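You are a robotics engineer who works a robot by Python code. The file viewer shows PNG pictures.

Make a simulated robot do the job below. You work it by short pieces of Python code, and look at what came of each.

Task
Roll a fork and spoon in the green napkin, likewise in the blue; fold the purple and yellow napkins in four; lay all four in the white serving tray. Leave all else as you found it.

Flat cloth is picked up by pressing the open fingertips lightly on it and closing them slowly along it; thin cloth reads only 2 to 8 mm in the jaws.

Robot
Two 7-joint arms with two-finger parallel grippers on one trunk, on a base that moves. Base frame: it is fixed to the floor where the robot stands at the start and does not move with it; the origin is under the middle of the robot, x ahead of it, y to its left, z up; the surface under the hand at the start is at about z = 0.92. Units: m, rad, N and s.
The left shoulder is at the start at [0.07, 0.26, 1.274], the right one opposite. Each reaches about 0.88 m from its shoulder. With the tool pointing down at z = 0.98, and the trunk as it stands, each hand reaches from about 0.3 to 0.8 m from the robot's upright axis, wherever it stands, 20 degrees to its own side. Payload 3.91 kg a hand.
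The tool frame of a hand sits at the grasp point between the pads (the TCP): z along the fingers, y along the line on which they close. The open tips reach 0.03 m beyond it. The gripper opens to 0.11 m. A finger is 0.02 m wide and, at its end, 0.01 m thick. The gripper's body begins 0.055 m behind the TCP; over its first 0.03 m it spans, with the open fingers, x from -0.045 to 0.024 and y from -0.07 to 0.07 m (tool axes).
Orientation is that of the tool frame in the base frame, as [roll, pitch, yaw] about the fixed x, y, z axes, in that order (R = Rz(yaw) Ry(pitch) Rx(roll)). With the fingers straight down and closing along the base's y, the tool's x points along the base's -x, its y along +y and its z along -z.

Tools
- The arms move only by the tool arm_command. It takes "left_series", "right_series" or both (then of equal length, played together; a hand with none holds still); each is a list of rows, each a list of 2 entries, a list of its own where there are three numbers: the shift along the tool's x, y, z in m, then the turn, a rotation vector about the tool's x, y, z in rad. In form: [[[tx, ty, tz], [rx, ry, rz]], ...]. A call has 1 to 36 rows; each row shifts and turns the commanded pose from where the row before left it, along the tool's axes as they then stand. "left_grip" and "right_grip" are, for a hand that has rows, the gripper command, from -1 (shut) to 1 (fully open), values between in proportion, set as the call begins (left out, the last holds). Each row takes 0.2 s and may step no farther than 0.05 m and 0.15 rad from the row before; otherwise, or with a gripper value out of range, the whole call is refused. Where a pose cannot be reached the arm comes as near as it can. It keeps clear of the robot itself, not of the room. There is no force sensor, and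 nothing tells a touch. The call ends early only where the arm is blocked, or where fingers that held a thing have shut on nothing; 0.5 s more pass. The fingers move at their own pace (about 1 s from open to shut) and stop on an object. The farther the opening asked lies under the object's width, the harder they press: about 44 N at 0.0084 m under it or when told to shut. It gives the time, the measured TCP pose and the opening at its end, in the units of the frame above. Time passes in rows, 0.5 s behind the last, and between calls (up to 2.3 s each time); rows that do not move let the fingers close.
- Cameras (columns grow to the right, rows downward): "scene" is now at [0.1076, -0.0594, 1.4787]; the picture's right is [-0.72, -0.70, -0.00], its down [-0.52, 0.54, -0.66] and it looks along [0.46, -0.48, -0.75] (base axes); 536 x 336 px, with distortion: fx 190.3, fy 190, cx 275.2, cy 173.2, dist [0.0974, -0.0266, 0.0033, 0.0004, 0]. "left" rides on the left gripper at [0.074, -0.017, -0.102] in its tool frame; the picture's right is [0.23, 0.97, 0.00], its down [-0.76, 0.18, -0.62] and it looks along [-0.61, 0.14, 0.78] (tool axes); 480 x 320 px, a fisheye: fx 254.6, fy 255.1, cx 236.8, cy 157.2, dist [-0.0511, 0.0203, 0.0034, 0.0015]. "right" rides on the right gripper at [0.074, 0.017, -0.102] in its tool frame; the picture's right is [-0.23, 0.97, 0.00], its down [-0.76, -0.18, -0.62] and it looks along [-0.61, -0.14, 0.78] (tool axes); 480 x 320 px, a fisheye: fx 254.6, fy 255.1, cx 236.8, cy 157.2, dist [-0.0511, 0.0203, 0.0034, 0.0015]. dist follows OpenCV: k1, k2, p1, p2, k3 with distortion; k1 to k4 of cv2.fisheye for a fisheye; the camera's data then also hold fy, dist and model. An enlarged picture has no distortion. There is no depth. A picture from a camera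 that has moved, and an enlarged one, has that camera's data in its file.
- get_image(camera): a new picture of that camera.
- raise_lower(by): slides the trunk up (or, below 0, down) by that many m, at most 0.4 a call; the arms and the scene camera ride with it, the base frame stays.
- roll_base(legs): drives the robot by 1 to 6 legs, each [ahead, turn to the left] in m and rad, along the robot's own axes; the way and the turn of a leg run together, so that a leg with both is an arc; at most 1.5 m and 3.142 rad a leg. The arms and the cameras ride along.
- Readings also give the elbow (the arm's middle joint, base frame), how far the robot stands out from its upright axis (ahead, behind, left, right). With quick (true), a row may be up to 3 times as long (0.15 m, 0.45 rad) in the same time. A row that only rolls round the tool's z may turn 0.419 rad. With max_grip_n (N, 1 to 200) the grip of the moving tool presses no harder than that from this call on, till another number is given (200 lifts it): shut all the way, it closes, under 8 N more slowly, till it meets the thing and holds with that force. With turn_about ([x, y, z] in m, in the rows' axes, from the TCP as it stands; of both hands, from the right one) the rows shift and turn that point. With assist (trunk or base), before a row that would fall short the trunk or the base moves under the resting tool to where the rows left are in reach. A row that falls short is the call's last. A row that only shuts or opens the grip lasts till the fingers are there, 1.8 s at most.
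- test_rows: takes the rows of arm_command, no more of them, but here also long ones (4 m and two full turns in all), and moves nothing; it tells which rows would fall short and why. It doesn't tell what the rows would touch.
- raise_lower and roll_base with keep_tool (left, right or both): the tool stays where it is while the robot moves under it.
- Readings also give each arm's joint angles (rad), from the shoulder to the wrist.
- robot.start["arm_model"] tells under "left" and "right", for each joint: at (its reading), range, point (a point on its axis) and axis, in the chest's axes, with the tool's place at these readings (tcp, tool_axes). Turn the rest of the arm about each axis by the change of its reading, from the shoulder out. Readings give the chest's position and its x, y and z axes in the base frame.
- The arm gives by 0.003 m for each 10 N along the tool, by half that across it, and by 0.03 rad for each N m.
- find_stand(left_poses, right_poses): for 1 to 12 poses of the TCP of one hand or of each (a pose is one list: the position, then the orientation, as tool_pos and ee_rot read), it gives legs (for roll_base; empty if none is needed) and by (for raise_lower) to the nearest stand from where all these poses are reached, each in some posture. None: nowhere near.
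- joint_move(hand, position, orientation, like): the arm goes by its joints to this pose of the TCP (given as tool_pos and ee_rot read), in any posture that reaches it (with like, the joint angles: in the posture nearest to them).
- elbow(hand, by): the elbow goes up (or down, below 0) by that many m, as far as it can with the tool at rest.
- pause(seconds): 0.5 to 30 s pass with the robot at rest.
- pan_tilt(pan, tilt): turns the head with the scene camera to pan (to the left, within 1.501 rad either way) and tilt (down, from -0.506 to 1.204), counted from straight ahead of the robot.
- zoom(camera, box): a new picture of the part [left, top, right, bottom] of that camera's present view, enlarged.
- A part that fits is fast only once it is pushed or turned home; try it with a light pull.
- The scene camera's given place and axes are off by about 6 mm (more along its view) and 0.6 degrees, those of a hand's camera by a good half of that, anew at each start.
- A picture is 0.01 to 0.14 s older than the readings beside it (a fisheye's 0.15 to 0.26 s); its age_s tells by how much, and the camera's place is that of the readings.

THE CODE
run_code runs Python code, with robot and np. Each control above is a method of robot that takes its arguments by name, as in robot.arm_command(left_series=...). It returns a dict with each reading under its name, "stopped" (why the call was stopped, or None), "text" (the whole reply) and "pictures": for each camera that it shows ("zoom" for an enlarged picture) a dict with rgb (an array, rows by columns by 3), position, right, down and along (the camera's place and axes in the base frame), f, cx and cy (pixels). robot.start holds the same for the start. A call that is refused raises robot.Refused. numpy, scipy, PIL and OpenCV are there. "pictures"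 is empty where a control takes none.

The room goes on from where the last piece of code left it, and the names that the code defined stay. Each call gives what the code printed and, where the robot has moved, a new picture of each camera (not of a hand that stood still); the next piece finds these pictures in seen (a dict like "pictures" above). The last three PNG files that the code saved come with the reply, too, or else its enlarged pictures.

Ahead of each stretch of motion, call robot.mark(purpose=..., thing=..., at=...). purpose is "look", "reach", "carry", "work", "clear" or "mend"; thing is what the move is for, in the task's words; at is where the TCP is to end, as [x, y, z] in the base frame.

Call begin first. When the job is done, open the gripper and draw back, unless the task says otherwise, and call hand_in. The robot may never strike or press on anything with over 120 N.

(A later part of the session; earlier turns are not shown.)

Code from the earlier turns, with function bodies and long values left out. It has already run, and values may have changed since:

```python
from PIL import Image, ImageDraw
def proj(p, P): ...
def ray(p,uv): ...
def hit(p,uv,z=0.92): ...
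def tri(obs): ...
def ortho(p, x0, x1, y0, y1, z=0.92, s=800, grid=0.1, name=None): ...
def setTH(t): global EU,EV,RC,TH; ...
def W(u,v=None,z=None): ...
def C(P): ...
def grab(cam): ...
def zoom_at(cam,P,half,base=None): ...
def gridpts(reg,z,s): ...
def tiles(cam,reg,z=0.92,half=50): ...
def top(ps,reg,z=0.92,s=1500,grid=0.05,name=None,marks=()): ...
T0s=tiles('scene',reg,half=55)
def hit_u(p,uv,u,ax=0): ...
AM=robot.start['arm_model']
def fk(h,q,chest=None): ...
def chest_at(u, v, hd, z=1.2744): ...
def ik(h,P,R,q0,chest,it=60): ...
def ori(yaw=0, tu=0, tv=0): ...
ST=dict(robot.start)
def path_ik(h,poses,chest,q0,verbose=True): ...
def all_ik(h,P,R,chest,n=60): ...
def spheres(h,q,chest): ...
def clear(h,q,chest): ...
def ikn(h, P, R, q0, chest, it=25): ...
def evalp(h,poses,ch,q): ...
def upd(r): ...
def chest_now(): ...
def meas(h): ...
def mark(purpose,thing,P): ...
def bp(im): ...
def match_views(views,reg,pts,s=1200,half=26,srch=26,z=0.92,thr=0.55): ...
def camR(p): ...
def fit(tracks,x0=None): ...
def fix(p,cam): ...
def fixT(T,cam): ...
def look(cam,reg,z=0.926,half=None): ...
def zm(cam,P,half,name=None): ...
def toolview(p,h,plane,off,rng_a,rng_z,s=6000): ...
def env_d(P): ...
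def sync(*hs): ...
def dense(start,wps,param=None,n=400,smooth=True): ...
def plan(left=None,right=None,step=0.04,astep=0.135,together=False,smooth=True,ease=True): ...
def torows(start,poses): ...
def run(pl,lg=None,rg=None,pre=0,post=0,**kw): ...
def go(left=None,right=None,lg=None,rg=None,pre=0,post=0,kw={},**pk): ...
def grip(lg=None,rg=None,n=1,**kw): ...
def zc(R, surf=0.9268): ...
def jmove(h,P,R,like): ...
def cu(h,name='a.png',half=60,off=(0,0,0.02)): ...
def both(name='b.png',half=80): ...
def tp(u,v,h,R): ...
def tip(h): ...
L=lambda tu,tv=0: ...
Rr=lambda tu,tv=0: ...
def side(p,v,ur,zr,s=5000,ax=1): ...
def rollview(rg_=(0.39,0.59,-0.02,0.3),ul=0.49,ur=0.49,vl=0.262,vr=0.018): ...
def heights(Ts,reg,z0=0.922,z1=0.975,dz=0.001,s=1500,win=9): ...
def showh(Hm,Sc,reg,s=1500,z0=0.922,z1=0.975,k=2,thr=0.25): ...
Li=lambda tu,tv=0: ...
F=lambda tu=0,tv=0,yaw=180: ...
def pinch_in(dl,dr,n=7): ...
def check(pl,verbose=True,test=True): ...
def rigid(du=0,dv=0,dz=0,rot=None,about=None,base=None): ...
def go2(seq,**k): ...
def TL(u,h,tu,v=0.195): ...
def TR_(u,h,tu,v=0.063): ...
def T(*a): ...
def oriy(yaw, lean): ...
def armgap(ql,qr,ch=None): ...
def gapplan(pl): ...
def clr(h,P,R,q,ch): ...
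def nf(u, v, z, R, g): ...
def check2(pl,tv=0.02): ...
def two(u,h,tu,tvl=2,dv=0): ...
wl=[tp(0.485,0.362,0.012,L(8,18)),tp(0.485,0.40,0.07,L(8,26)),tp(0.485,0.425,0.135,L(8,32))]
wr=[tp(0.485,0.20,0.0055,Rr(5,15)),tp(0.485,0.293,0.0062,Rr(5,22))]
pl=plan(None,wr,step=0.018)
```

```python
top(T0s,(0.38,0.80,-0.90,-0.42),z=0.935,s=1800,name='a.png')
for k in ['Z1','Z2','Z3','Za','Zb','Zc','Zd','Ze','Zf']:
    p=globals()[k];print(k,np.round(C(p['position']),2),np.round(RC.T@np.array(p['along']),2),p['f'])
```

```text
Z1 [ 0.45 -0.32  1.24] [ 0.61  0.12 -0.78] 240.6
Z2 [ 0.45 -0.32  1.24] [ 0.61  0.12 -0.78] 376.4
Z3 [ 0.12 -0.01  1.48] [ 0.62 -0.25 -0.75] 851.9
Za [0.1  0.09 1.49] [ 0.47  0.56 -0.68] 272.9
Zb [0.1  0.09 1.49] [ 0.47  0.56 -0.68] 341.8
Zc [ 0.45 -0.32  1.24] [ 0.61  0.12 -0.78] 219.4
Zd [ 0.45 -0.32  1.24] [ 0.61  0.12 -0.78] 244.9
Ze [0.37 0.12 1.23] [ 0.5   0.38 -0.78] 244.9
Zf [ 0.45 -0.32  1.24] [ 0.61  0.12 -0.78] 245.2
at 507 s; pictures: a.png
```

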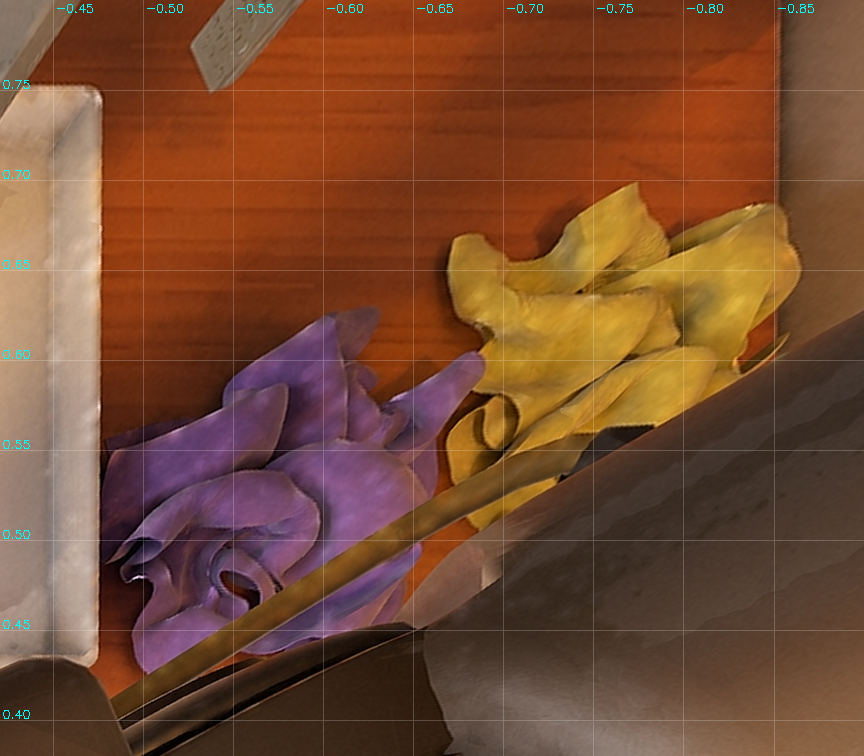

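```python
w1=[tp(0.485,0.268,0.012,Rr(5,21)),tp(0.485,0.22,0.055,Rr(5,16))]
w2=[tp(0.485,0.0,0.12,Rr(8,0)),tp(0.50,-0.3,0.15,Rr(10,-18)),(np.array([0.515,-0.52,1.09]),Rr(10,-32))]
pl=plan(None,w1+w2,step=0.042)
check2(pl)
```

```text
right 21 rows; err 0.149 margin 0.01 clear L/R/TV/back [0.273 0.248 0.063 0.303] [ 0 20 20 20] q [ 2.63  1.23 -2.56  2.26 -1.46 -0.26  1.03] elb [ 0.33 -0.55  1.39]
test: right hand would fall short: row 13, 14, 15, 16, 20, 21 (row 13: joint 3, 4 at its end (1 is at the shoulder); short by 0.021 m and 0.017 rad; another posture of the arm reaches the last pose; with assist the robot looks for a place from which the rows are in reach)
Traceback (most recent call last):
  File "code210", line 5, in <module>
    check2(pl)
    ~~~~~~^^^^
  File "code177", line 10, in check2
    check(pl)
    ~~~~~^^^^
  File "code73", line 14, in check
    if bad and test: raise RuntimeError('plan not clear')
                     ^^^^^^^^^^^^^^^^^^^^^^^^^^^^^^^^^^^^
RuntimeError: plan not clear
at 507 s; pictures: scene
```

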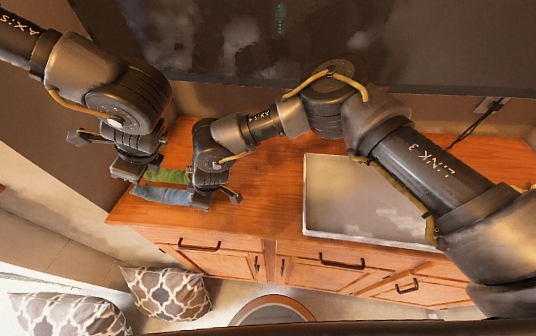

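```python
ch=chest_now();q0=np.array(ST['right_joint angles'])
print([ (np.round(j['range'],2)) for j in robot.start['arm_model']['right']['joints']] if 'joints' in robot.start['arm_model']['right'] else robot.start['arm_model']['right'].keys())
for name,w in dict(
 a=[tp(0.50,0.0,0.10,Rr(3,3)),tp(0.54,-0.28,0.11,Rr(0,-3)),(np.array([0.54,-0.52,1.08]),Rr(0,-15))],
 b=[tp(0.50,0.0,0.10,ori(120,3,3)),tp(0.54,-0.28,0.11,ori(150,0,0)),(np.array([0.54,-0.56,1.08]),ori(180,10,0))],
 c=[tp(0.50,0.0,0.10,Rr(3,3)),tp(0.55,-0.28,0.11,Rr(0,-3)),(np.array([0.55,-0.57,1.08]),Rr(0,-25))],
 ).items():
    print(name);check(plan(None,w1+w,step=0.042),test=False)
```

```text
dict_keys(['at', 'range', 'point', 'axis', 'slides', 'tcp', 'tool_axes'])
a
right 21 rows; err 0.071 margin 0.01 clear L/R/TV/back [0.273 0.243 0.052 0.279] [ 0 20 20 20] q [ 2.56  1.26 -2.56  1.89 -1.46  0.01  0.64] elb [ 0.33 -0.56  1.37]
test: right hand would fall short: row 19, 20, 21 (row 19: joint 3, 5 at its end (1 is at the shoulder); short by 0.006 m and 0.0 rad; another posture of the arm reaches the last pose; with assist the robot looks for a place from which the rows are in reach)
b
right 22 rows; err 0.099 margin 0.01 clear L/R/TV/back [0.273 0.232 0.025 0.267] [ 0 19 21 21] q [ 2.38  1.58 -2.08  1.7  -1.46 -0.02 -1.3 ] elb [ 0.27 -0.59  1.28]
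test: right hand would fall short: row 20, 21, 22 (row 20: joint 3, 5 at its end (1 is at the shoulder); short by 0.04 m and 0.07 rad; another posture of the arm reaches the last pose; with assist the robot looks for a place from which the rows are in reach)
c
right 23 rows; err 0.089 margin 0.01 clear L/R/TV/back [0.273 0.245 0.038 0.26 ] [ 0 22 22 22] q [ 2.5   1.24 -2.56  1.79 -1.46 -0.14  0.57] elb [ 0.34 -0.55  1.37]
test: right hand would fall short: row 20, 21, 22, 23 (row 20: joint 3, 5 at its end (1 is at the shoulder); short by 0.011 m and 0.017 rad; another posture of the arm reaches the last pose; with assist the robot looks for a place from which the rows are in reach)
at 507 s; pictures: scene
```

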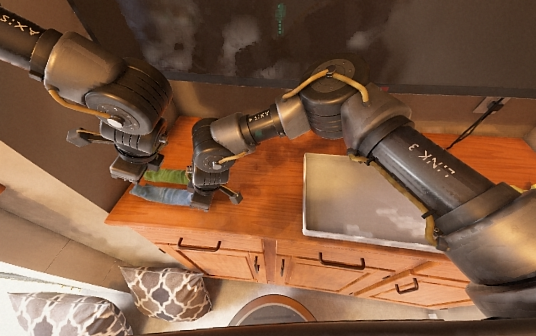

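```python
RG=np.array(robot.start['arm_model']['right']['range']);print(np.round(RG,2))
rng=np.random.default_rng(0)
def multi(h,P,R,ch,n=25):
    rg=np.array(robot.start['arm_model'][h]['range']);out=[]
    for i in range(n):
        q=rng.uniform(rg[:,0],rg[:,1]);q,e,m,pts=ikn(h,np.array(P,float),R,q,ch,it=60)
        if e<0.002: out.append((m,q,pts[3],clear(h,q,ch)[:3]))
    out.sort(key=lambda x:-x[0]);res=[]
    for o in out:
        if all(np.abs(o[1]-r[1]).max()>0.5 for r in res): res.append(o)
    for m,q,el,c in res[:4]: print('  m%.2f'%m,np.round(q,2),np.round(el,2),np.round(c,3))
for P,R,nm in [((0.55,-0.58,0.96),ori(90,0,0),'p90'),((0.55,-0.58,0.96),ori(180,0,0),'p180'),((0.55,-0.58,0.96),ori(0,0,0),'p0'),((0.62,-0.76,0.96),ori(90,15,-20),'y90')]:
    print(nm);multi('right',P,R,ch)
```

```text
[[-1.15  2.97]
 [-0.4   2.57]
 [-2.57  2.57]
 [ 0.03  2.51]
 [-1.47  1.47]
 [-2.01  2.01]
 [-3.    3.  ]]
p90
  m0.47 [1.86 0.5  2.09 1.53 0.92 0.28 1.24] [ 0.52 -0.38  1.35] [0.754 0.186 0.075]
  m0.45 [-0.7   1.98 -0.06  1.55 -0.77  0.32  0.42] [ 0.36 -0.55  1.37] [0.754 0.186 0.085]
  m0.13 [ 1.79  1.44 -2.03  1.44 -1.33  0.06  0.16] [ 0.32 -0.58  1.28] [0.754 0.186 0.076]
p180
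  m0.47 [ 1.85  0.5   2.09  1.53  0.92  0.27 -0.33] [ 0.52 -0.38  1.35] [0.754 0.214 0.075]
  m0.45 [-0.7   1.98 -0.05  1.55 -0.78  0.32 -1.16] [ 0.36 -0.55  1.37] [0.754 0.214 0.085]
  m0.17 [ 2.12  0.66  2.4   1.59  0.39  0.41 -0.58] [ 0.48 -0.43  1.41] [0.754 0.214 0.089]
  m0.13 [ 1.79  1.44 -2.03  1.44 -1.33  0.06 -1.41] [ 0.32 -0.58  1.28] [0.754 0.214 0.076]
p0
  m0.45 [-0.71  1.95  0.    1.54 -0.84  0.31  1.96] [ 0.35 -0.55  1.36] [0.754 0.214 0.084]
  m0.31 [1.99 0.57 2.25 1.57 0.66 0.36 2.69] [ 0.5  -0.4   1.38] [0.754 0.214 0.089]
  m0.13 [ 1.76  1.44 -1.99  1.44 -1.34  0.06  1.73] [ 0.32 -0.58  1.28] [0.754 0.214 0.076]
  m0.04 [ 1.32  1.45 -1.46  1.42 -1.43 -0.01  1.69] [ 0.32 -0.58  1.26] [0.754 0.214 0.075]
y90
  m0.56 [ 1.59  1.34 -2.    0.87 -0.91 -0.01 -0.23] [ 0.35 -0.56  1.27] [0.754 0.044 0.074]
  m0.54 [1.6  0.74 2.02 0.9  0.85 0.05 1.54] [ 0.49 -0.46  1.27] [0.754 0.044 0.077]
  m0.53 [ 0.51  0.74  0.84  1.05 -0.17 -1.48 -2.3 ] [ 0.37 -0.47  1.06] [0.754 0.044 0.08 ]
  m0.39 [ 0.99  1.33 -1.    0.78 -1.08 -0.28 -0.52] [ 0.34 -0.56  1.23] [0.754 0.044 0.08 ]
at 507 s; pictures: none, as the robot has not moved
```

```python
def best(h,P,R,ch,q):
    q,e,m,pts=ikn(h,np.array(P,float),R,q,ch,it=70);return e,m,clear(h,q,ch)[:3].min(),q
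qn=np.array([2.0,0.9,-2.1,1.8,-1.1,0,0.8])
tests=[('look',(0.52,-0.52,1.08),Rr(5,-25)),('g90',(0.55,-0.58,0.96),ori(90)),('g150',(0.50,-0.55,0.96),ori(150)),('lift',(0.50,-0.55,1.25),Rr(30,-30)),('mid',(0.50,-0.25,1.25),Rr(30,20)),('y',(0.60,-0.76,0.96),ori(120,10,-20)),('ylook',(0.58,-0.70,1.08),Rr(15,-30))]
for hd in (9,0,-10,-20,-30):
  for z in (1.275,1.40):
    ch=chest_at(0.077,0.023,hd,z)
    print(hd,z,' | '.join('%s e%.2f m%.2f c%.2f'%((n,)+best('right',P,R,ch,qn)[:3]) for n,P,R in tests))
print(chest_now()[0])
```

```text
9 1.275 look e0.12 m0.01 c0.06 | g90 e0.00 m0.12 c0.08 | g150 e0.00 m0.07 c0.12 | lift e0.53 m0.01 c0.25 | mid e0.04 m0.01 c0.13 | y e0.00 m0.42 c0.05 | ylook e0.00 m0.01 c0.07
9 1.4 look e0.00 m0.01 c0.10 | g90 e0.00 m0.48 c0.08 | g150 e0.00 m0.52 c0.12 | lift e0.00 m0.14 c0.14 | mid e0.10 m0.01 c0.09 | y e0.00 m0.54 c0.05 | ylook e0.00 m0.47 c0.07
0 1.275 look e0.00 m0.01 c0.11 | g90 e0.00 m0.23 c0.08 | g150 e0.00 m0.19 c0.13 | lift e0.07 m0.01 c0.12 | mid e0.00 m0.04 c0.15 | y e0.00 m0.43 c0.05 | ylook e0.00 m0.16 c0.07
0 1.4 look e0.00 m0.12 c0.11 | g90 e0.00 m0.45 c0.08 | g150 e0.00 m0.45 c0.12 | lift e0.04 m0.01 c0.13 | mid e0.03 m0.01 c0.12 | y e0.00 m0.29 c0.05 | ylook e0.00 m0.44 c0.07
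-10 1.275 look e0.00 m0.12 c0.11 | g90 e0.00 m0.29 c0.08 | g150 e0.00 m0.28 c0.13 | lift e0.00 m0.05 c0.14 | mid e0.00 m0.20 c0.15 | y e0.00 m0.20 c0.05 | ylook e0.00 m0.26 c0.07
-10 1.4 look e0.00 m0.20 c0.11 | g90 e0.00 m0.43 c0.08 | g150 e0.00 m0.44 c0.13 | lift e0.00 m0.11 c0.14 | mid e0.00 m0.10 c0.15 | y e0.16 m0.01 c0.06 | ylook e0.00 m0.45 c0.07
-20 1.275 look e0.00 m0.19 c0.11 | g90 e0.00 m0.31 c0.08 | g150 e0.00 m0.33 c0.13 | lift e0.00 m0.20 c0.14 | mid e0.00 m0.36 c0.15 | y e0.22 m0.01 c0.05 | ylook e0.00 m0.31 c0.07
-20 1.4 look e0.00 m0.24 c0.11 | g90 e0.00 m0.36 c0.08 | g150 e0.00 m0.43 c0.13 | lift e0.00 m0.24 c0.14 | mid e0.00 m0.27 c0.15 | y e0.24 m0.01 c0.06 | ylook e0.00 m0.47 c0.07
-30 1.275 look e0.00 m0.23 c0.11 | g90 e0.01 m0.01 c0.08 | g150 e0.00 m0.33 c0.13 | lift e0.00 m0.30 c0.14 | mid e0.00 m0.53 c0.15 | y e0.27 m0.01 c0.06 | ylook e0.00 m0.36 c0.07
-30 1.4 look e0.00 m0.26 c0.11 | g90 e0.15 m0.01 c0.07 | g150 e0.00 m0.41 c0.13 | lift e0.00 m0.34 c0.14 | mid e0.00 m0.45 c0.15 | y e0.27 m0.01 c0.07 | ylook e0.00 m0.31 c0.07
[0.07660317 0.02320181 1.2763    ]
at 507 s; pictures: none, as the robot has not moved
```

```python
ql0=np.array([1.85,0.31,-2.2,2.0,-1.1,-0.2,1.0]);qr0=np.array([1.8,0.1,-2.1,1.9,-1.1,-0.2,1.0])
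TL=[('near',tp(0.42,0.24,0,F(0,0))),('far',tp(0.62,0.24,0.0,F(16,0))),('farhi',tp(0.60,0.24,0.12,F(25,0))),('hi',tp(0.42,0.24,0.25,F(10,0))),('air',tp(0.48,-0.05,0.12,L(0,-55))),('tray',tp(0.52,-0.06,0.01,L(5,-5)))]
TR=[('near',tp(0.42,0.01,0,F(0,0))),('far',tp(0.62,0.01,0.0,F(16,0))),('farhi',tp(0.60,0.01,0.12,F(25,0))),('hi',tp(0.42,0.01,0.25,F(10,0))),('hold',tp(0.50,-0.1,0.36,Rr(20,30))),('tray',tp(0.52,-0.29,0.01,Rr(5,0))),('mid',tp(0.52,-0.3,0.3,Rr(10,0))),('lift',tp(0.52,-0.55,0.3,Rr(15,-15))),('look',(np.array((0.52,-0.52,1.08)),Rr(5,-25)))]
for z in (1.275,1.35,1.42,1.50,1.58):
    ch=chest_at(0.077,0.023,9,z)
    print(z,'L',' | '.join('%s e%.2f m%.2f c%.2f'%((n,)+best('left',P,R,ch,ql0)[:3]) for n,(P,R) in TL))
    print(z,'R',' | '.join('%s e%.2f m%.2f c%.2f'%((n,)+best('right',P,R,ch,qr0)[:3]) for n,(P,R) in TR))
print(AM['left']['slides'] if 'slides' in AM['left'] else '', [k for k in ST.keys()])
```

```text
1.275 L near e0.00 m0.22 c0.04 | far e0.00 m0.43 c0.04 | farhi e0.00 m0.42 c0.04 | hi e0.00 m0.07 c0.07 | air e0.00 m0.51 c0.06 | tray e0.00 m0.04 c0.13
1.275 R near e0.00 m0.26 c0.05 | far e0.00 m0.38 c0.04 | farhi e0.00 m0.37 c0.04 | hi e0.00 m0.14 c0.18 | hold e0.00 m0.07 c0.14 | tray e0.00 m0.22 c0.11 | mid e0.00 m0.03 c0.10 | lift e0.21 m0.01 c0.04 | look e0.12 m0.01 c0.06
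1.35 L near e0.00 m0.36 c0.03 | far e0.00 m0.46 c0.04 | farhi e0.00 m0.42 c0.03 | hi e0.01 m0.01 c0.05 | air e0.00 m0.60 c0.06 | tray e0.00 m0.04 c0.12
1.35 R near e0.00 m0.38 c0.04 | far e0.00 m0.38 c0.04 | farhi e0.00 m0.34 c0.04 | hi e0.00 m0.08 c0.14 | hold e0.04 m0.01 c0.12 | tray e0.00 m0.35 c0.10 | mid e0.00 m0.09 c0.10 | lift e0.39 m0.01 c0.11 | look e0.03 m0.01 c0.10
1.42 L near e0.00 m0.39 c0.03 | far e0.00 m0.51 c0.05 | farhi e0.00 m0.44 c0.03 | hi e0.01 m0.01 c0.05 | air e0.00 m0.67 c0.06 | tray e0.00 m0.04 c0.11
1.42 R near e0.00 m0.36 c0.05 | far e0.00 m0.40 c0.05 | farhi e0.00 m0.32 c0.04 | hi e0.00 m0.07 c0.11 | hold e0.07 m0.01 c0.09 | tray e0.00 m0.46 c0.10 | mid e0.00 m0.06 c0.10 | lift e0.18 m0.01 c0.06 | look e0.00 m0.06 c0.10
1.5 L near e0.00 m0.44 c0.03 | far e0.00 m0.63 c0.06 | farhi e0.00 m0.50 c0.02 | hi e0.00 m0.06 c0.06 | air e0.00 m0.64 c0.08 | tray e0.00 m0.05 c0.10
1.5 R near e0.00 m0.38 c0.08 | far e0.00 m0.49 c0.04 | farhi e0.00 m0.32 c0.04 | hi e0.00 m0.14 c0.07 | hold e0.08 m0.01 c0.09 | tray e0.00 m0.62 c0.10 | mid e0.00 m0.09 c0.10 | lift e0.00 m0.02 c0.11 | look e0.00 m0.27 c0.10
1.58 L near e0.00 m0.54 c0.05 | far e0.00 m0.56 c0.07 | farhi e0.00 m0.67 c0.02 | hi e0.00 m0.21 c0.05 | air e0.00 m0.57 c0.11 | tray e0.00 m0.01 c0.13
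1.58 R near e0.00 m0.45 c0.14 | far e0.00 m0.51 c0.05 | farhi e0.00 m0.39 c0.04 | hi e0.00 m0.27 c0.06 | hold e0.03 m0.01 c0.12 | tray e0.00 m0.79 c0.11 | mid e0.00 m0.19 c0.10 | lift e0.00 m0.30 c0.11 | look e0.00 m0.47 c0.10
[False, False, False, False, False, False, False] ['stopped', 'text', 'time_s', 'left_tool_pos', 'left_ee_rot', 'left_width', 'left_joint angles', 'left_elbow', 'right_tool_pos', 'right_ee_rot', 'right_width', 'right_joint angles', 'right_elbow', 'trunk travel left (down, up)', 'robot x, y, heading', 'stands out', 'chest position', 'chest axes', 'head pan, tilt', 'pictures', 'arm_model', "left joints allow a turn about the tool's z of", "right joints allow a turn about the tool's z of", 'left hand out of reach, approached as far as the arm can', 'stopped in row 2 (right hand)', 'stopped in row 9 (left hand)', 'stopped in row 23 (right hand)']
at 507 s; pictures: none, as the robot has not moved
```

```python
print(ST['trunk travel left (down, up)'],ST['stands out'])
Image.fromarray(robot.start['pictures']['scene']['rgb']).resize((1072,672)).save('s.png')
Image.fromarray(np.hstack([robot.start['pictures'][k]['rgb'] for k in('left','right')])).save('a.png')
```

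```text
[-0.785, 0.155] [0.51, 0.28, 0.44, 0.33]
at 507 s; pictures: s.png, a.png
```

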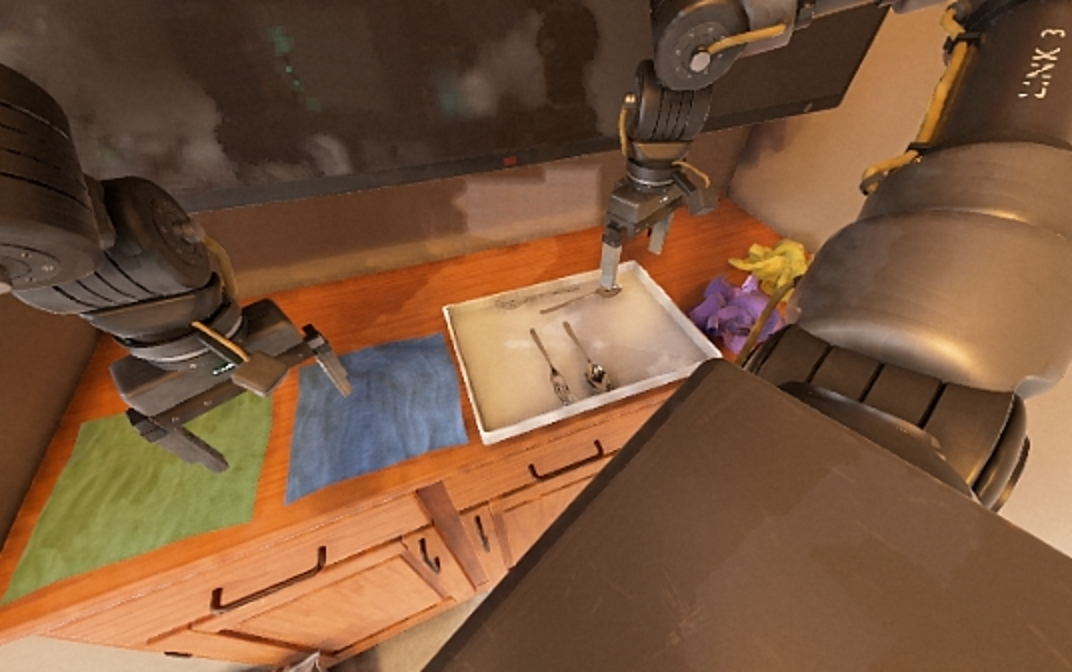

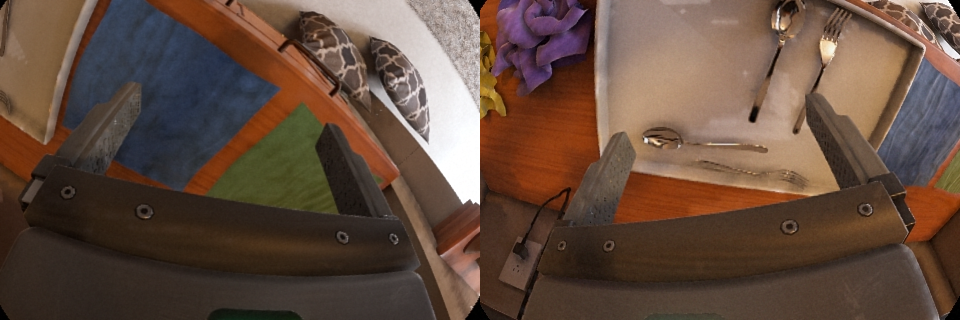

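```python
TL=[('near',tp(0.42,0.24,0,F(0,0))),('far',tp(0.62,0.24,0.0,F(16,0))),('farhi',tp(0.60,0.24,0.12,F(25,0))),('hi',tp(0.42,0.24,0.25,F(10,15))),('air',tp(0.48,-0.05,0.12,L(0,-55))),('tray',tp(0.52,-0.06,0.01,L(5,-15)))]
TR=[('near',tp(0.42,0.01,0,F(0,0))),('far',tp(0.62,0.01,0.0,F(16,0))),('farhi',tp(0.60,0.01,0.12,F(25,0))),('hi',tp(0.42,0.01,0.25,F(10,10))),('hold',tp(0.50,-0.1,0.36,Rr(20,45))),('mid',tp(0.55,-0.3,0.3,Rr(25,15))),('lift',tp(0.52,-0.55,0.3,Rr(15,-15))),('look',(np.array((0.52,-0.52,1.08)),Rr(5,-25))),('y',(np.array((0.60,-0.76,0.96)),ori(120,10,-20))),('roll',tp(0.485,0.295,0.005,Rr(5,22)))]
for ub in (0.077,0.03):
  for hd in (3,-3,-10,-17):
    ch=chest_at(ub,0.02,hd,1.42)
    print(ub,hd,'L',' | '.join('%s e%.2f m%.2f c%.2f'%((n,)+best('left',P,R,ch,ql0)[:3]) for n,(P,R) in TL))
    print(ub,hd,'R',' | '.join('%s e%.2f m%.2f c%.2f'%((n,)+best('right',P,R,ch,qr0)[:3]) for n,(P,R) in TR))
```

```text
0.077 3 L near e0.00 m0.39 c0.03 | far e0.00 m0.51 c0.04 | farhi e0.00 m0.42 c0.02 | hi e0.03 m0.01 c0.15 | air e0.00 m0.63 c0.06 | tray e0.00 m0.31 c0.10
0.077 3 R near e0.00 m0.35 c0.08 | far e0.00 m0.39 c0.05 | farhi e0.00 m0.33 c0.04 | hi e0.00 m0.08 c0.11 | hold e0.02 m0.01 c0.12 | mid e0.00 m0.13 c0.10 | lift e0.05 m0.01 c0.09 | look e0.00 m0.13 c0.10 | y e0.00 m0.32 c0.05 | roll e0.00 m0.01 c0.13
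0.077 -3 L near e0.00 m0.37 c0.03 | far e0.00 m0.51 c0.03 | farhi e0.00 m0.39 c0.02 | hi e0.08 m0.01 c0.12 | air e0.00 m0.54 c0.06 | tray e0.00 m0.42 c0.08
0.077 -3 R near e0.00 m0.28 c0.11 | far e0.00 m0.32 c0.05 | farhi e0.00 m0.28 c0.04 | hi e0.00 m0.17 c0.13 | hold e0.00 m0.06 c0.14 | mid e0.00 m0.22 c0.10 | lift e0.00 m0.05 c0.11 | look e0.00 m0.17 c0.11 | y e0.05 m0.01 c0.06 | roll e0.09 m0.01 c0.12
0.077 -10 L near e0.00 m0.29 c0.03 | far e0.00 m0.52 c0.03 | farhi e0.00 m0.30 c0.03 | hi e0.14 m0.01 c0.10 | air e0.00 m0.44 c0.06 | tray e0.00 m0.52 c0.05
0.077 -10 R near e0.00 m0.18 c0.14 | far e0.00 m0.18 c0.05 | farhi e0.00 m0.18 c0.04 | hi e0.00 m0.26 c0.16 | hold e0.00 m0.18 c0.14 | mid e0.00 m0.34 c0.10 | lift e0.00 m0.17 c0.11 | look e0.00 m0.21 c0.11 | y e0.16 m0.01 c0.06 | roll e0.17 m0.01 c0.14
0.077 -17 L near e0.00 m0.21 c0.04 | far e0.00 m0.53 c0.02 | farhi e0.00 m0.20 c0.03 | hi e0.20 m0.01 c0.07 | air e0.00 m0.35 c0.06 | tray e0.00 m0.53 c0.02
0.077 -17 R near e0.00 m0.08 c0.17 | far e0.00 m0.04 c0.06 | farhi e0.00 m0.08 c0.04 | hi e0.00 m0.19 c0.18 | hold e0.00 m0.30 c0.14 | mid e0.00 m0.46 c0.10 | lift e0.00 m0.25 c0.11 | look e0.00 m0.24 c0.11 | y e0.22 m0.01 c0.06 | roll e0.25 m0.01 c0.16
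0.03 3 L near e0.00 m0.41 c0.03 | far e0.00 m0.53 c0.06 | farhi e0.00 m0.45 c0.03 | hi e0.00 m0.11 c0.15 | air e0.00 m0.76 c0.07 | tray e0.00 m0.29 c0.11
0.03 3 R near e0.00 m0.37 c0.12 | far e0.00 m0.41 c0.06 | farhi e0.00 m0.35 c0.04 | hi e0.00 m0.21 c0.14 | hold e0.00 m0.13 c0.14 | mid e0.00 m0.31 c0.10 | lift e0.00 m0.01 c0.11 | look e0.00 m0.17 c0.11 | y e0.11 m0.01 c0.07 | roll e0.04 m0.01 c0.13
0.03 -3 L near e0.00 m0.41 c0.03 | far e0.00 m0.54 c0.05 | farhi e0.00 m0.43 c0.02 | hi e0.00 m0.01 c0.16 | air e0.00 m0.68 c0.07 | tray e0.00 m0.42 c0.11
0.03 -3 R near e0.00 m0.30 c0.15 | far e0.00 m0.28 c0.06 | farhi e0.00 m0.31 c0.04 | hi e0.00 m0.31 c0.17 | hold e0.00 m0.23 c0.14 | mid e0.00 m0.40 c0.10 | lift e0.00 m0.12 c0.11 | look e0.00 m0.20 c0.11 | y e0.16 m0.01 c0.07 | roll e0.14 m0.01 c0.11
0.03 -10 L near e0.00 m0.41 c0.03 | far e0.00 m0.54 c0.04 | farhi e0.00 m0.40 c0.02 | hi e0.06 m0.01 c0.13 | air e0.00 m0.57 c0.06 | tray e0.00 m0.54 c0.10
0.03 -10 R near e0.00 m0.18 c0.18 | far e0.00 m0.10 c0.06 | farhi e0.00 m0.19 c0.04 | hi e0.00 m0.31 c0.18 | hold e0.00 m0.35 c0.14 | mid e0.00 m0.51 c0.10 | lift e0.00 m0.21 c0.11 | look e0.00 m0.23 c0.11 | y e0.22 m0.01 c0.07 | roll e0.23 m0.01 c0.12
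0.03 -17 L near e0.00 m0.33 c0.03 | far e0.00 m0.56 c0.04 | farhi e0.00 m0.36 c0.02 | hi e0.12 m0.01 c0.11 | air e0.00 m0.47 c0.06 | tray e0.00 m0.55 c0.07
0.03 -17 R near e0.00 m0.07 c0.19 | far e0.05 m0.01 c0.08 | farhi e0.00 m0.06 c0.04 | hi e0.00 m0.21 c0.18 | hold e0.00 m0.47 c0.14 | mid e0.00 m0.56 c0.10 | lift e0.00 m0.27 c0.11 | look e0.00 m0.25 c0.11 | y e0.25 m0.01 c0.08 | roll e0.31 m0.01 c0.15
at 507 s; pictures: none, as the robot has not moved
```

```python
ch=chest_at(0.077,0.023,9,1.42)
for P in [(0.52,-0.56,1.07),(0.52,-0.60,1.07),(0.54,-0.58,1.09)]:
  for tu,tv in [(0,-10),(10,-10),(10,-20),(15,-15),(20,-20)]:
    e,m,c,q=best('right',P,Rr(tu,tv),ch,qr0);print(P,tu,tv,'e%.3f m%.2f c%.3f'%(e,m,c),np.round(q,2))
```

```text
(0.52, -0.56, 1.07) 0 -10 e0.000 m0.16 c0.099 [ 1.59  1.47 -1.92  1.69 -1.3  -0.2   0.38]
(0.52, -0.56, 1.07) 10 -10 e0.000 m0.34 c0.116 [ 1.38  1.59 -1.72  1.82 -1.13 -0.31  0.36]
(0.52, -0.56, 1.07) 10 -20 e0.000 m0.24 c0.118 [ 1.43  1.52 -1.81  1.88 -1.23 -0.51  0.5 ]
(0.52, -0.56, 1.07) 15 -15 e0.000 m0.41 c0.121 [ 1.32  1.61 -1.72  1.9  -1.05 -0.46  0.39]
(0.52, -0.56, 1.07) 20 -20 e0.000 m0.50 c0.128 [ 1.28  1.62 -1.73  1.98 -0.96 -0.62  0.4 ]
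(0.52, -0.6, 1.07) 0 -10 e0.000 m0.18 c0.102 [ 1.54  1.5  -1.87  1.56 -1.28 -0.17  0.23]
(0.52, -0.6, 1.07) 10 -10 e0.000 m0.38 c0.116 [ 1.35  1.61 -1.71  1.7  -1.08 -0.24  0.22]
(0.52, -0.6, 1.07) 10 -20 e0.000 m0.32 c0.118 [ 1.37  1.57 -1.74  1.77 -1.15 -0.46  0.33]
(0.52, -0.6, 1.07) 15 -15 e0.000 m0.48 c0.121 [ 1.31  1.65 -1.72  1.79 -0.98 -0.39  0.25]
(0.52, -0.6, 1.07) 20 -20 e0.000 m0.60 c0.128 [ 1.28  1.67 -1.74  1.87 -0.87 -0.54  0.25]
(0.54, -0.58, 1.09) 0 -10 e0.000 m0.13 c0.080 [ 1.71  1.44 -1.99  1.58 -1.34 -0.15  0.29]
(0.54, -0.58, 1.09) 10 -10 e0.000 m0.27 c0.089 [ 1.47  1.57 -1.74  1.72 -1.19 -0.26  0.28]
(0.54, -0.58, 1.09) 10 -20 e0.000 m0.20 c0.091 [ 1.53  1.52 -1.82  1.79 -1.27 -0.45  0.41]
(0.54, -0.58, 1.09) 15 -15 e0.000 m0.35 c0.095 [ 1.41  1.6  -1.71  1.81 -1.11 -0.4   0.32]
(0.54, -0.58, 1.09) 20 -20 e0.000 m0.44 c0.101 [ 1.36  1.62 -1.72  1.9  -1.02 -0.56  0.34]
at 507 s; pictures: none, as the robot has not moved
```

```python
w1=[tp(0.485,0.270,0.011,Rr(5,22)),tp(0.485,0.235,0.03,Rr(5,20))]
pl=plan(None,w1,step=0.025);check2(pl)
mark('clear','blue napkin roll',w1[-1][0])
run(pl,rg=0.032,pre=3)
mark('reach','purple napkin',(0.52,-0.58,1.07))
upd(robot.raise_lower(by=0.14));sync()
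print(chest_now()[0],meas('left')[0],meas('right')[0])
w=[tp(0.52,0.0,0.16,Rr(8,12)),tp(0.54,-0.3,0.14,Rr(10,-2)),(np.array([0.525,-0.575,1.07]),Rr(15,-15))]
pl=plan(None,w,step=0.045);check2(pl)
```

```text
right 4 rows; err 0.000 margin 0.12 clear L/R/TV/back [0.264 0.628 0.066 0.308] [0 0 3 3] q [ 1.67 -0.17 -1.86  1.69 -0.97 -0.17  1.99] elb [ 0.53 -0.07  1.3 ]
right t509.7 at [0.4823 0.2272 0.9805] dev mm [-0.7  0.4  0.8] rot [ 0.005 -0.003 -0.003] w 0.032 elb [ 0.53 -0.07  1.32] cl [0.308 0.628 0.07 ]
[0.07724216 0.02348764 1.4151    ] [0.4832693  0.41303622 1.2213    ] [0.48278887 0.22823138 1.1196    ]
right 19 rows; err 0.000 margin 0.21 clear L/R/TV/back [0.329 0.219 0.038 0.28 ] [ 0 18  4  4] q [ 1.65  1.62 -2.01  1.85 -1.07 -0.44  0.33] elb [ 0.26 -0.6   1.4 ]
at 512 s; pictures: scene, right, left
```

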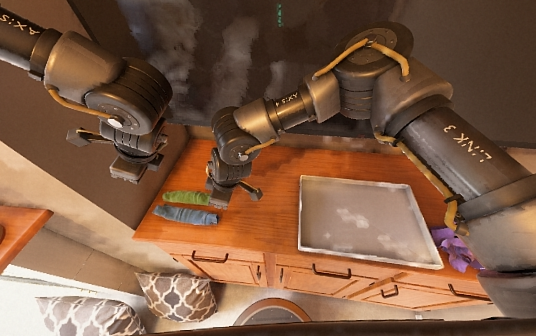

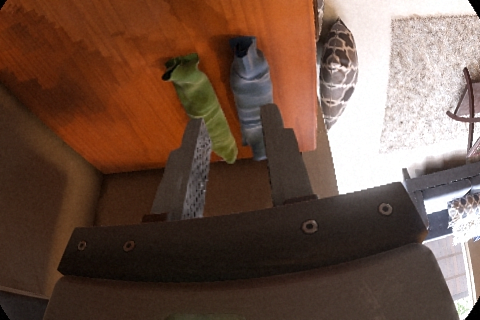

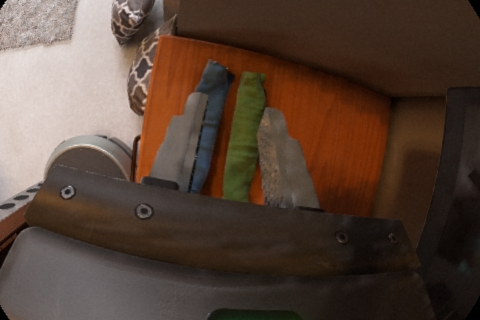

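```python
zm('right',(0.52,0.36,0.94),70,'a.png')
Ps0=zm('scene',(0.52,-0.56,0.95),30,'z.png')
run(pl,rg=0.075)
Tp=look('right',(0.40,0.66,-0.72,-0.46),0.94)
top(Tp,(0.38,0.70,-0.76,-0.44),z=0.945,s=2600,name='c.png');
```

```text
right t516.3 at [ 0.5261 -0.5756  1.0733] dev mm [ 1.1 -0.6  3.3] rot [-0.003  0.002  0.003] w 0.075 elb [ 0.26 -0.6   1.4 ] cl [0.754 0.219 0.114]
at 516 s; pictures: scene, right, a.png, z.png, c.png
```

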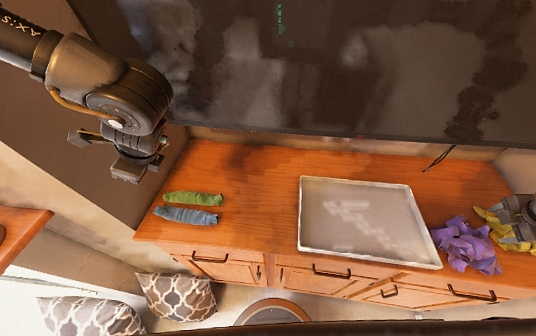

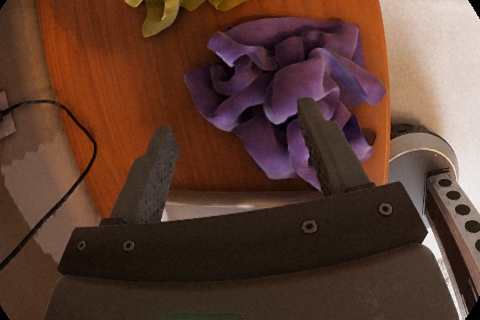

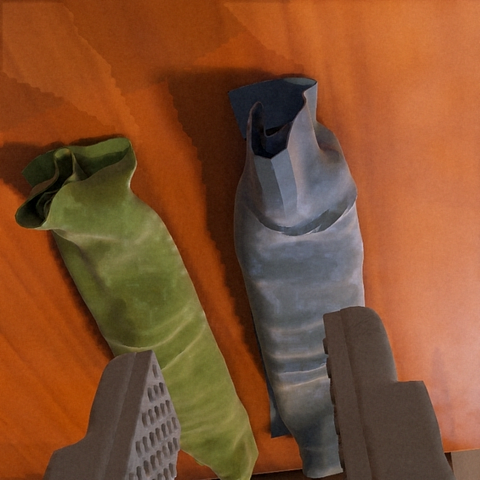

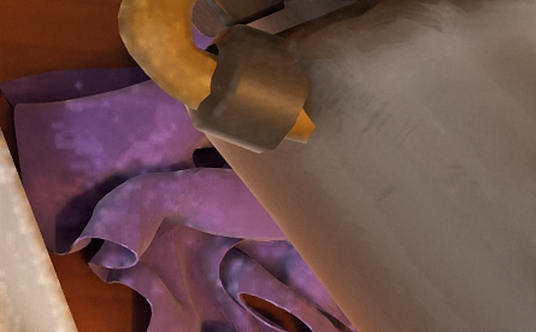

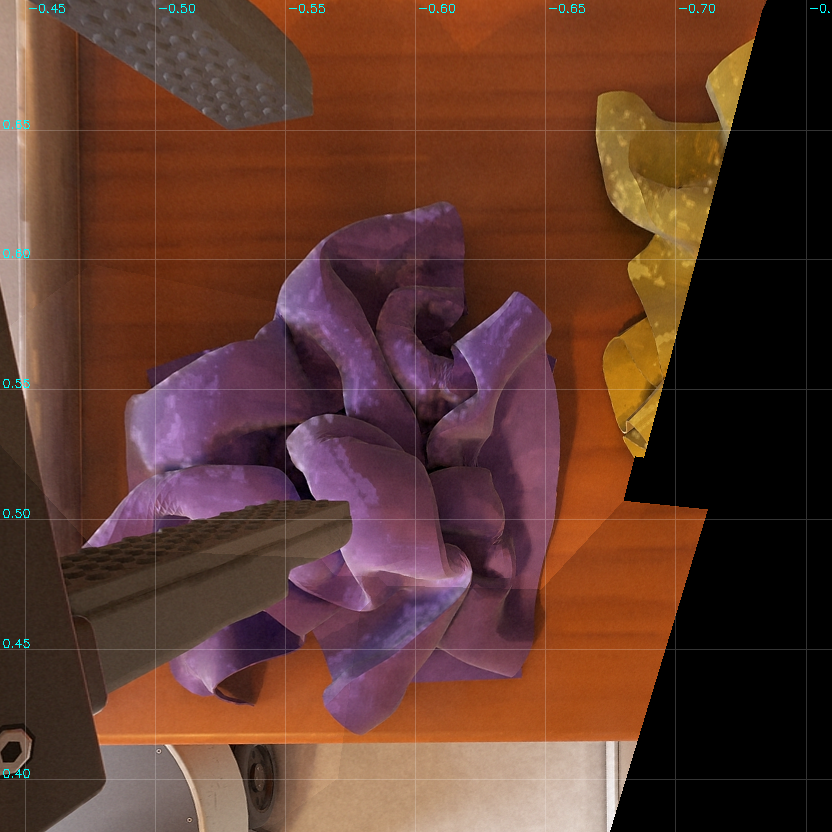

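```python
Ps1=zm('scene',(0.52,-0.57,0.95),42)
Image.fromarray(Ps1['rgb']).resize((1340,840),Image.BICUBIC).save('z.png')
Pr1=zm('right',(0.52,-0.575,0.95),110)
Image.fromarray(Pr1['rgb']).resize((960,960),Image.BICUBIC).save('a.png')
Py1=zm('scene',(0.60,-0.76,0.95),32)
Image.fromarray(Py1['rgb']).resize((1072,672),Image.BICUBIC).save('b.png')
```

```text
at 516 s; pictures: z.png, a.png, b.png
```

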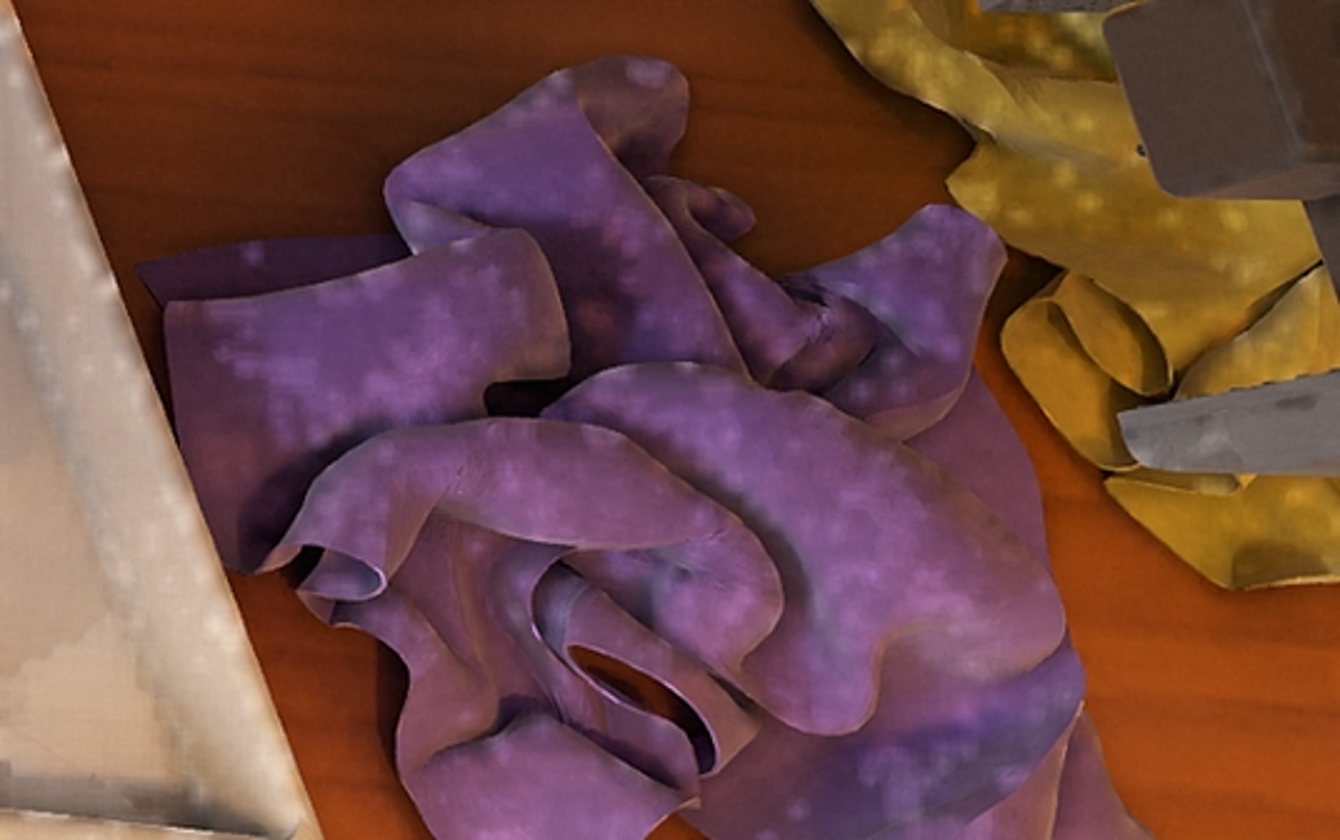

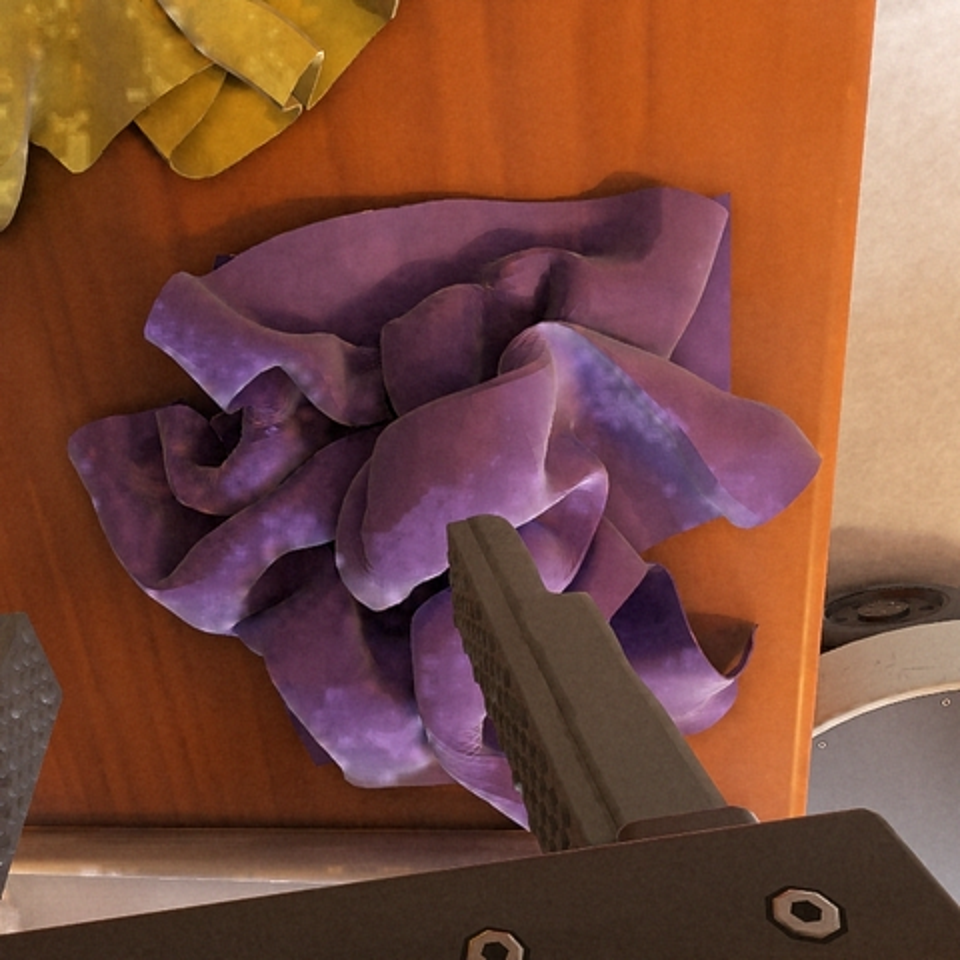

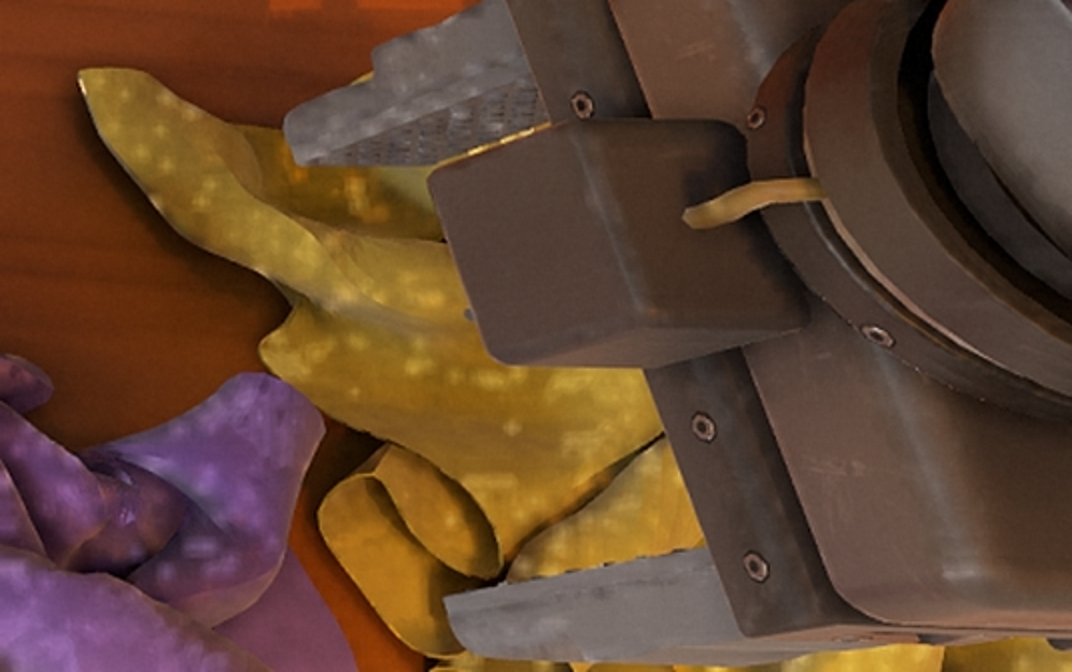

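```python
Ps2=zm('scene',(0.445,-0.53,0.945),24)
Image.fromarray(Ps2['rgb']).resize((1072,672),Image.BICUBIC).save('z.png')
Pr2=zm('right',(0.445,-0.53,0.945),36)
Image.fromarray(Pr2['rgb']).resize((960,960),Image.BICUBIC).save('a.png')
print(Ps2['rgb'].shape,Pr2['rgb'].shape)
```

```text
(332, 536, 3) (480, 480, 3)
at 516 s; pictures: z.png, a.png
```

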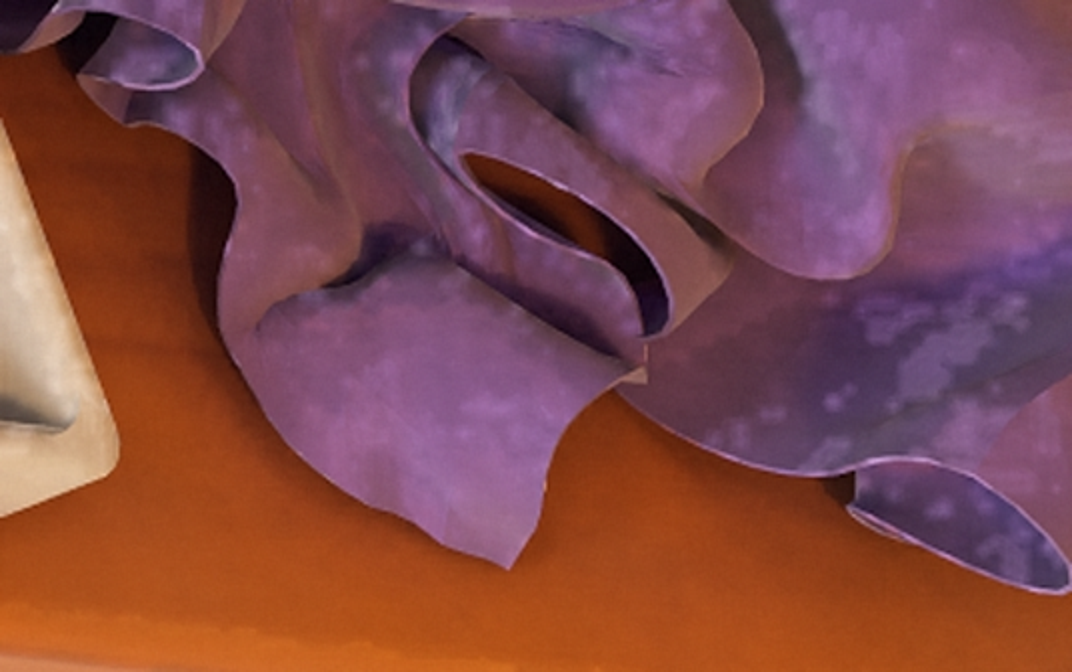

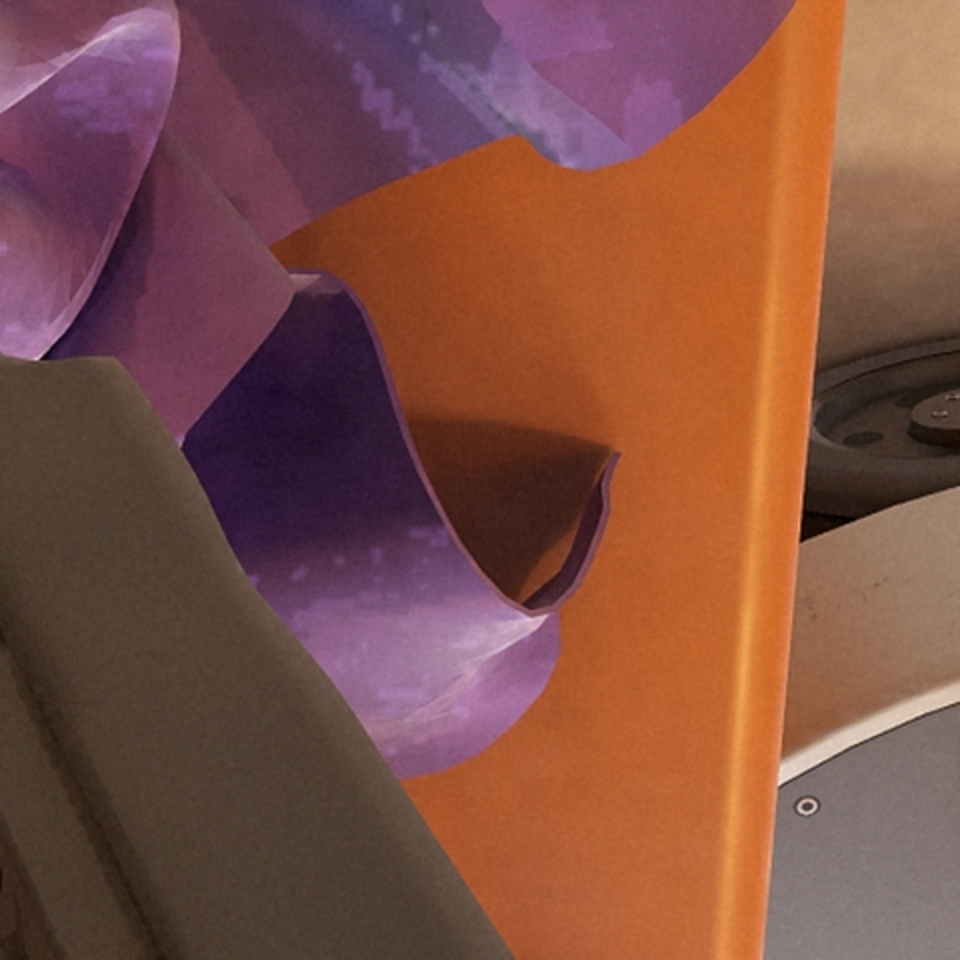

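```python
def T2(pa,a,sa,pb,b,sb):
    X,res=tri([(pa,np.array(a)*np.array(sa)),(pb,np.array(b)*np.array(sb))]);print(np.round(C(X),4),res);return C(X)
sa=(0.5,332/672)
A0=T2(Ps2,(510,568),sa,Pr2,(617,452),0.5)
T2(Ps2,(645,372),sa,Pr2,(310,272),0.5)
for q in [(617,452),(606,520),(575,590),(535,612),(460,540),(400,410),(355,295)]:
    d=RC.T@ray(Pr2,np.array(q)/2)[0];o=C(Pr2['position'])
    best_=[]
    for z in np.arange(0.92,0.99,0.005):
        X=o+d*(z-o[2])/d[2];best_.append((round(z,3),tuple(np.round(proj(Ps2,W(X))/np.array(sa)).astype(int)),tuple(np.round(X[:2],3))))
    print(q,[(float(b[0]),int(b[1][0]),int(b[1][1])) for b in best_])
```

```text
[ 0.4242 -0.5299  0.9238] [array([1. , 1.2]), array([-1.8,  0.7])]
[ 0.4523 -0.5539  0.9331] [array([-1.2, -1.4]), array([ 2.2, -1. ])]
(617, 452) [(0.92, 488, 584), (0.925, 522, 569), (0.93, 557, 555), (0.935, 592, 540), (0.94, 627, 525), (0.945, 663, 509), (0.95, 700, 494), (0.955, 736, 478), (0.96, 773, 463), (0.965, 811, 447), (0.97, 849, 431), (0.975, 887, 414), (0.98, 926, 398), (0.985, 965, 381)]
(606, 520) [(0.92, 434, 573), (0.925, 469, 559), (0.93, 504, 544), (0.935, 540, 530), (0.94, 576, 515), (0.945, 613, 500), (0.95, 650, 484), (0.955, 687, 469), (0.96, 725, 453), (0.965, 763, 438), (0.97, 802, 422), (0.975, 841, 406), (0.98, 881, 389), (0.985, 921, 373)]
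(575, 590) [(0.92, 372, 549), (0.925, 408, 535), (0.93, 444, 521), (0.935, 481, 507), (0.94, 518, 492), (0.945, 555, 477), (0.95, 593, 462), (0.955, 631, 447), (0.96, 670, 432), (0.965, 709, 417), (0.97, 749, 401), (0.975, 789, 386), (0.98, 829, 370), (0.985, 870, 354)]
(535, 612) [(0.92, 346, 521), (0.925, 382, 508), (0.93, 418, 494), (0.935, 455, 480), (0.94, 492, 466), (0.945, 530, 452), (0.95, 568, 437), (0.955, 607, 423), (0.96, 646, 408), (0.965, 685, 393), (0.97, 725, 378), (0.975, 765, 363), (0.98, 806, 347), (0.985, 847, 332)]
(460, 540) [(0.92, 385, 476), (0.925, 421, 463), (0.93, 456, 450), (0.935, 493, 437), (0.94, 529, 423), (0.945, 566, 410), (0.95, 603, 396), (0.955, 641, 382), (0.96, 679, 368), (0.965, 718, 354), (0.97, 757, 340), (0.975, 796, 325), (0.98, 836, 311), (0.985, 877, 296)]
(400, 410) [(0.92, 472, 445), (0.925, 506, 433), (0.93, 540, 420), (0.935, 575, 407), (0.94, 610, 395), (0.945, 646, 382), (0.95, 681, 368), (0.955, 718, 355), (0.96, 755, 341), (0.965, 792, 328), (0.97, 830, 314), (0.975, 868, 300), (0.98, 906, 286), (0.985, 945, 272)]
(355, 295) [(0.92, 547, 424), (0.925, 580, 412), (0.93, 613, 400), (0.935, 647, 387), (0.94, 681, 375), (0.945, 715, 362), (0.95, 750, 349), (0.955, 785, 336), (0.96, 821, 323), (0.965, 857, 310), (0.97, 893, 296), (0.975, 930, 283), (0.98, 968, 269), (0.985, 1005, 255)]
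at 516 s; pictures: none, as the robot has not moved
```

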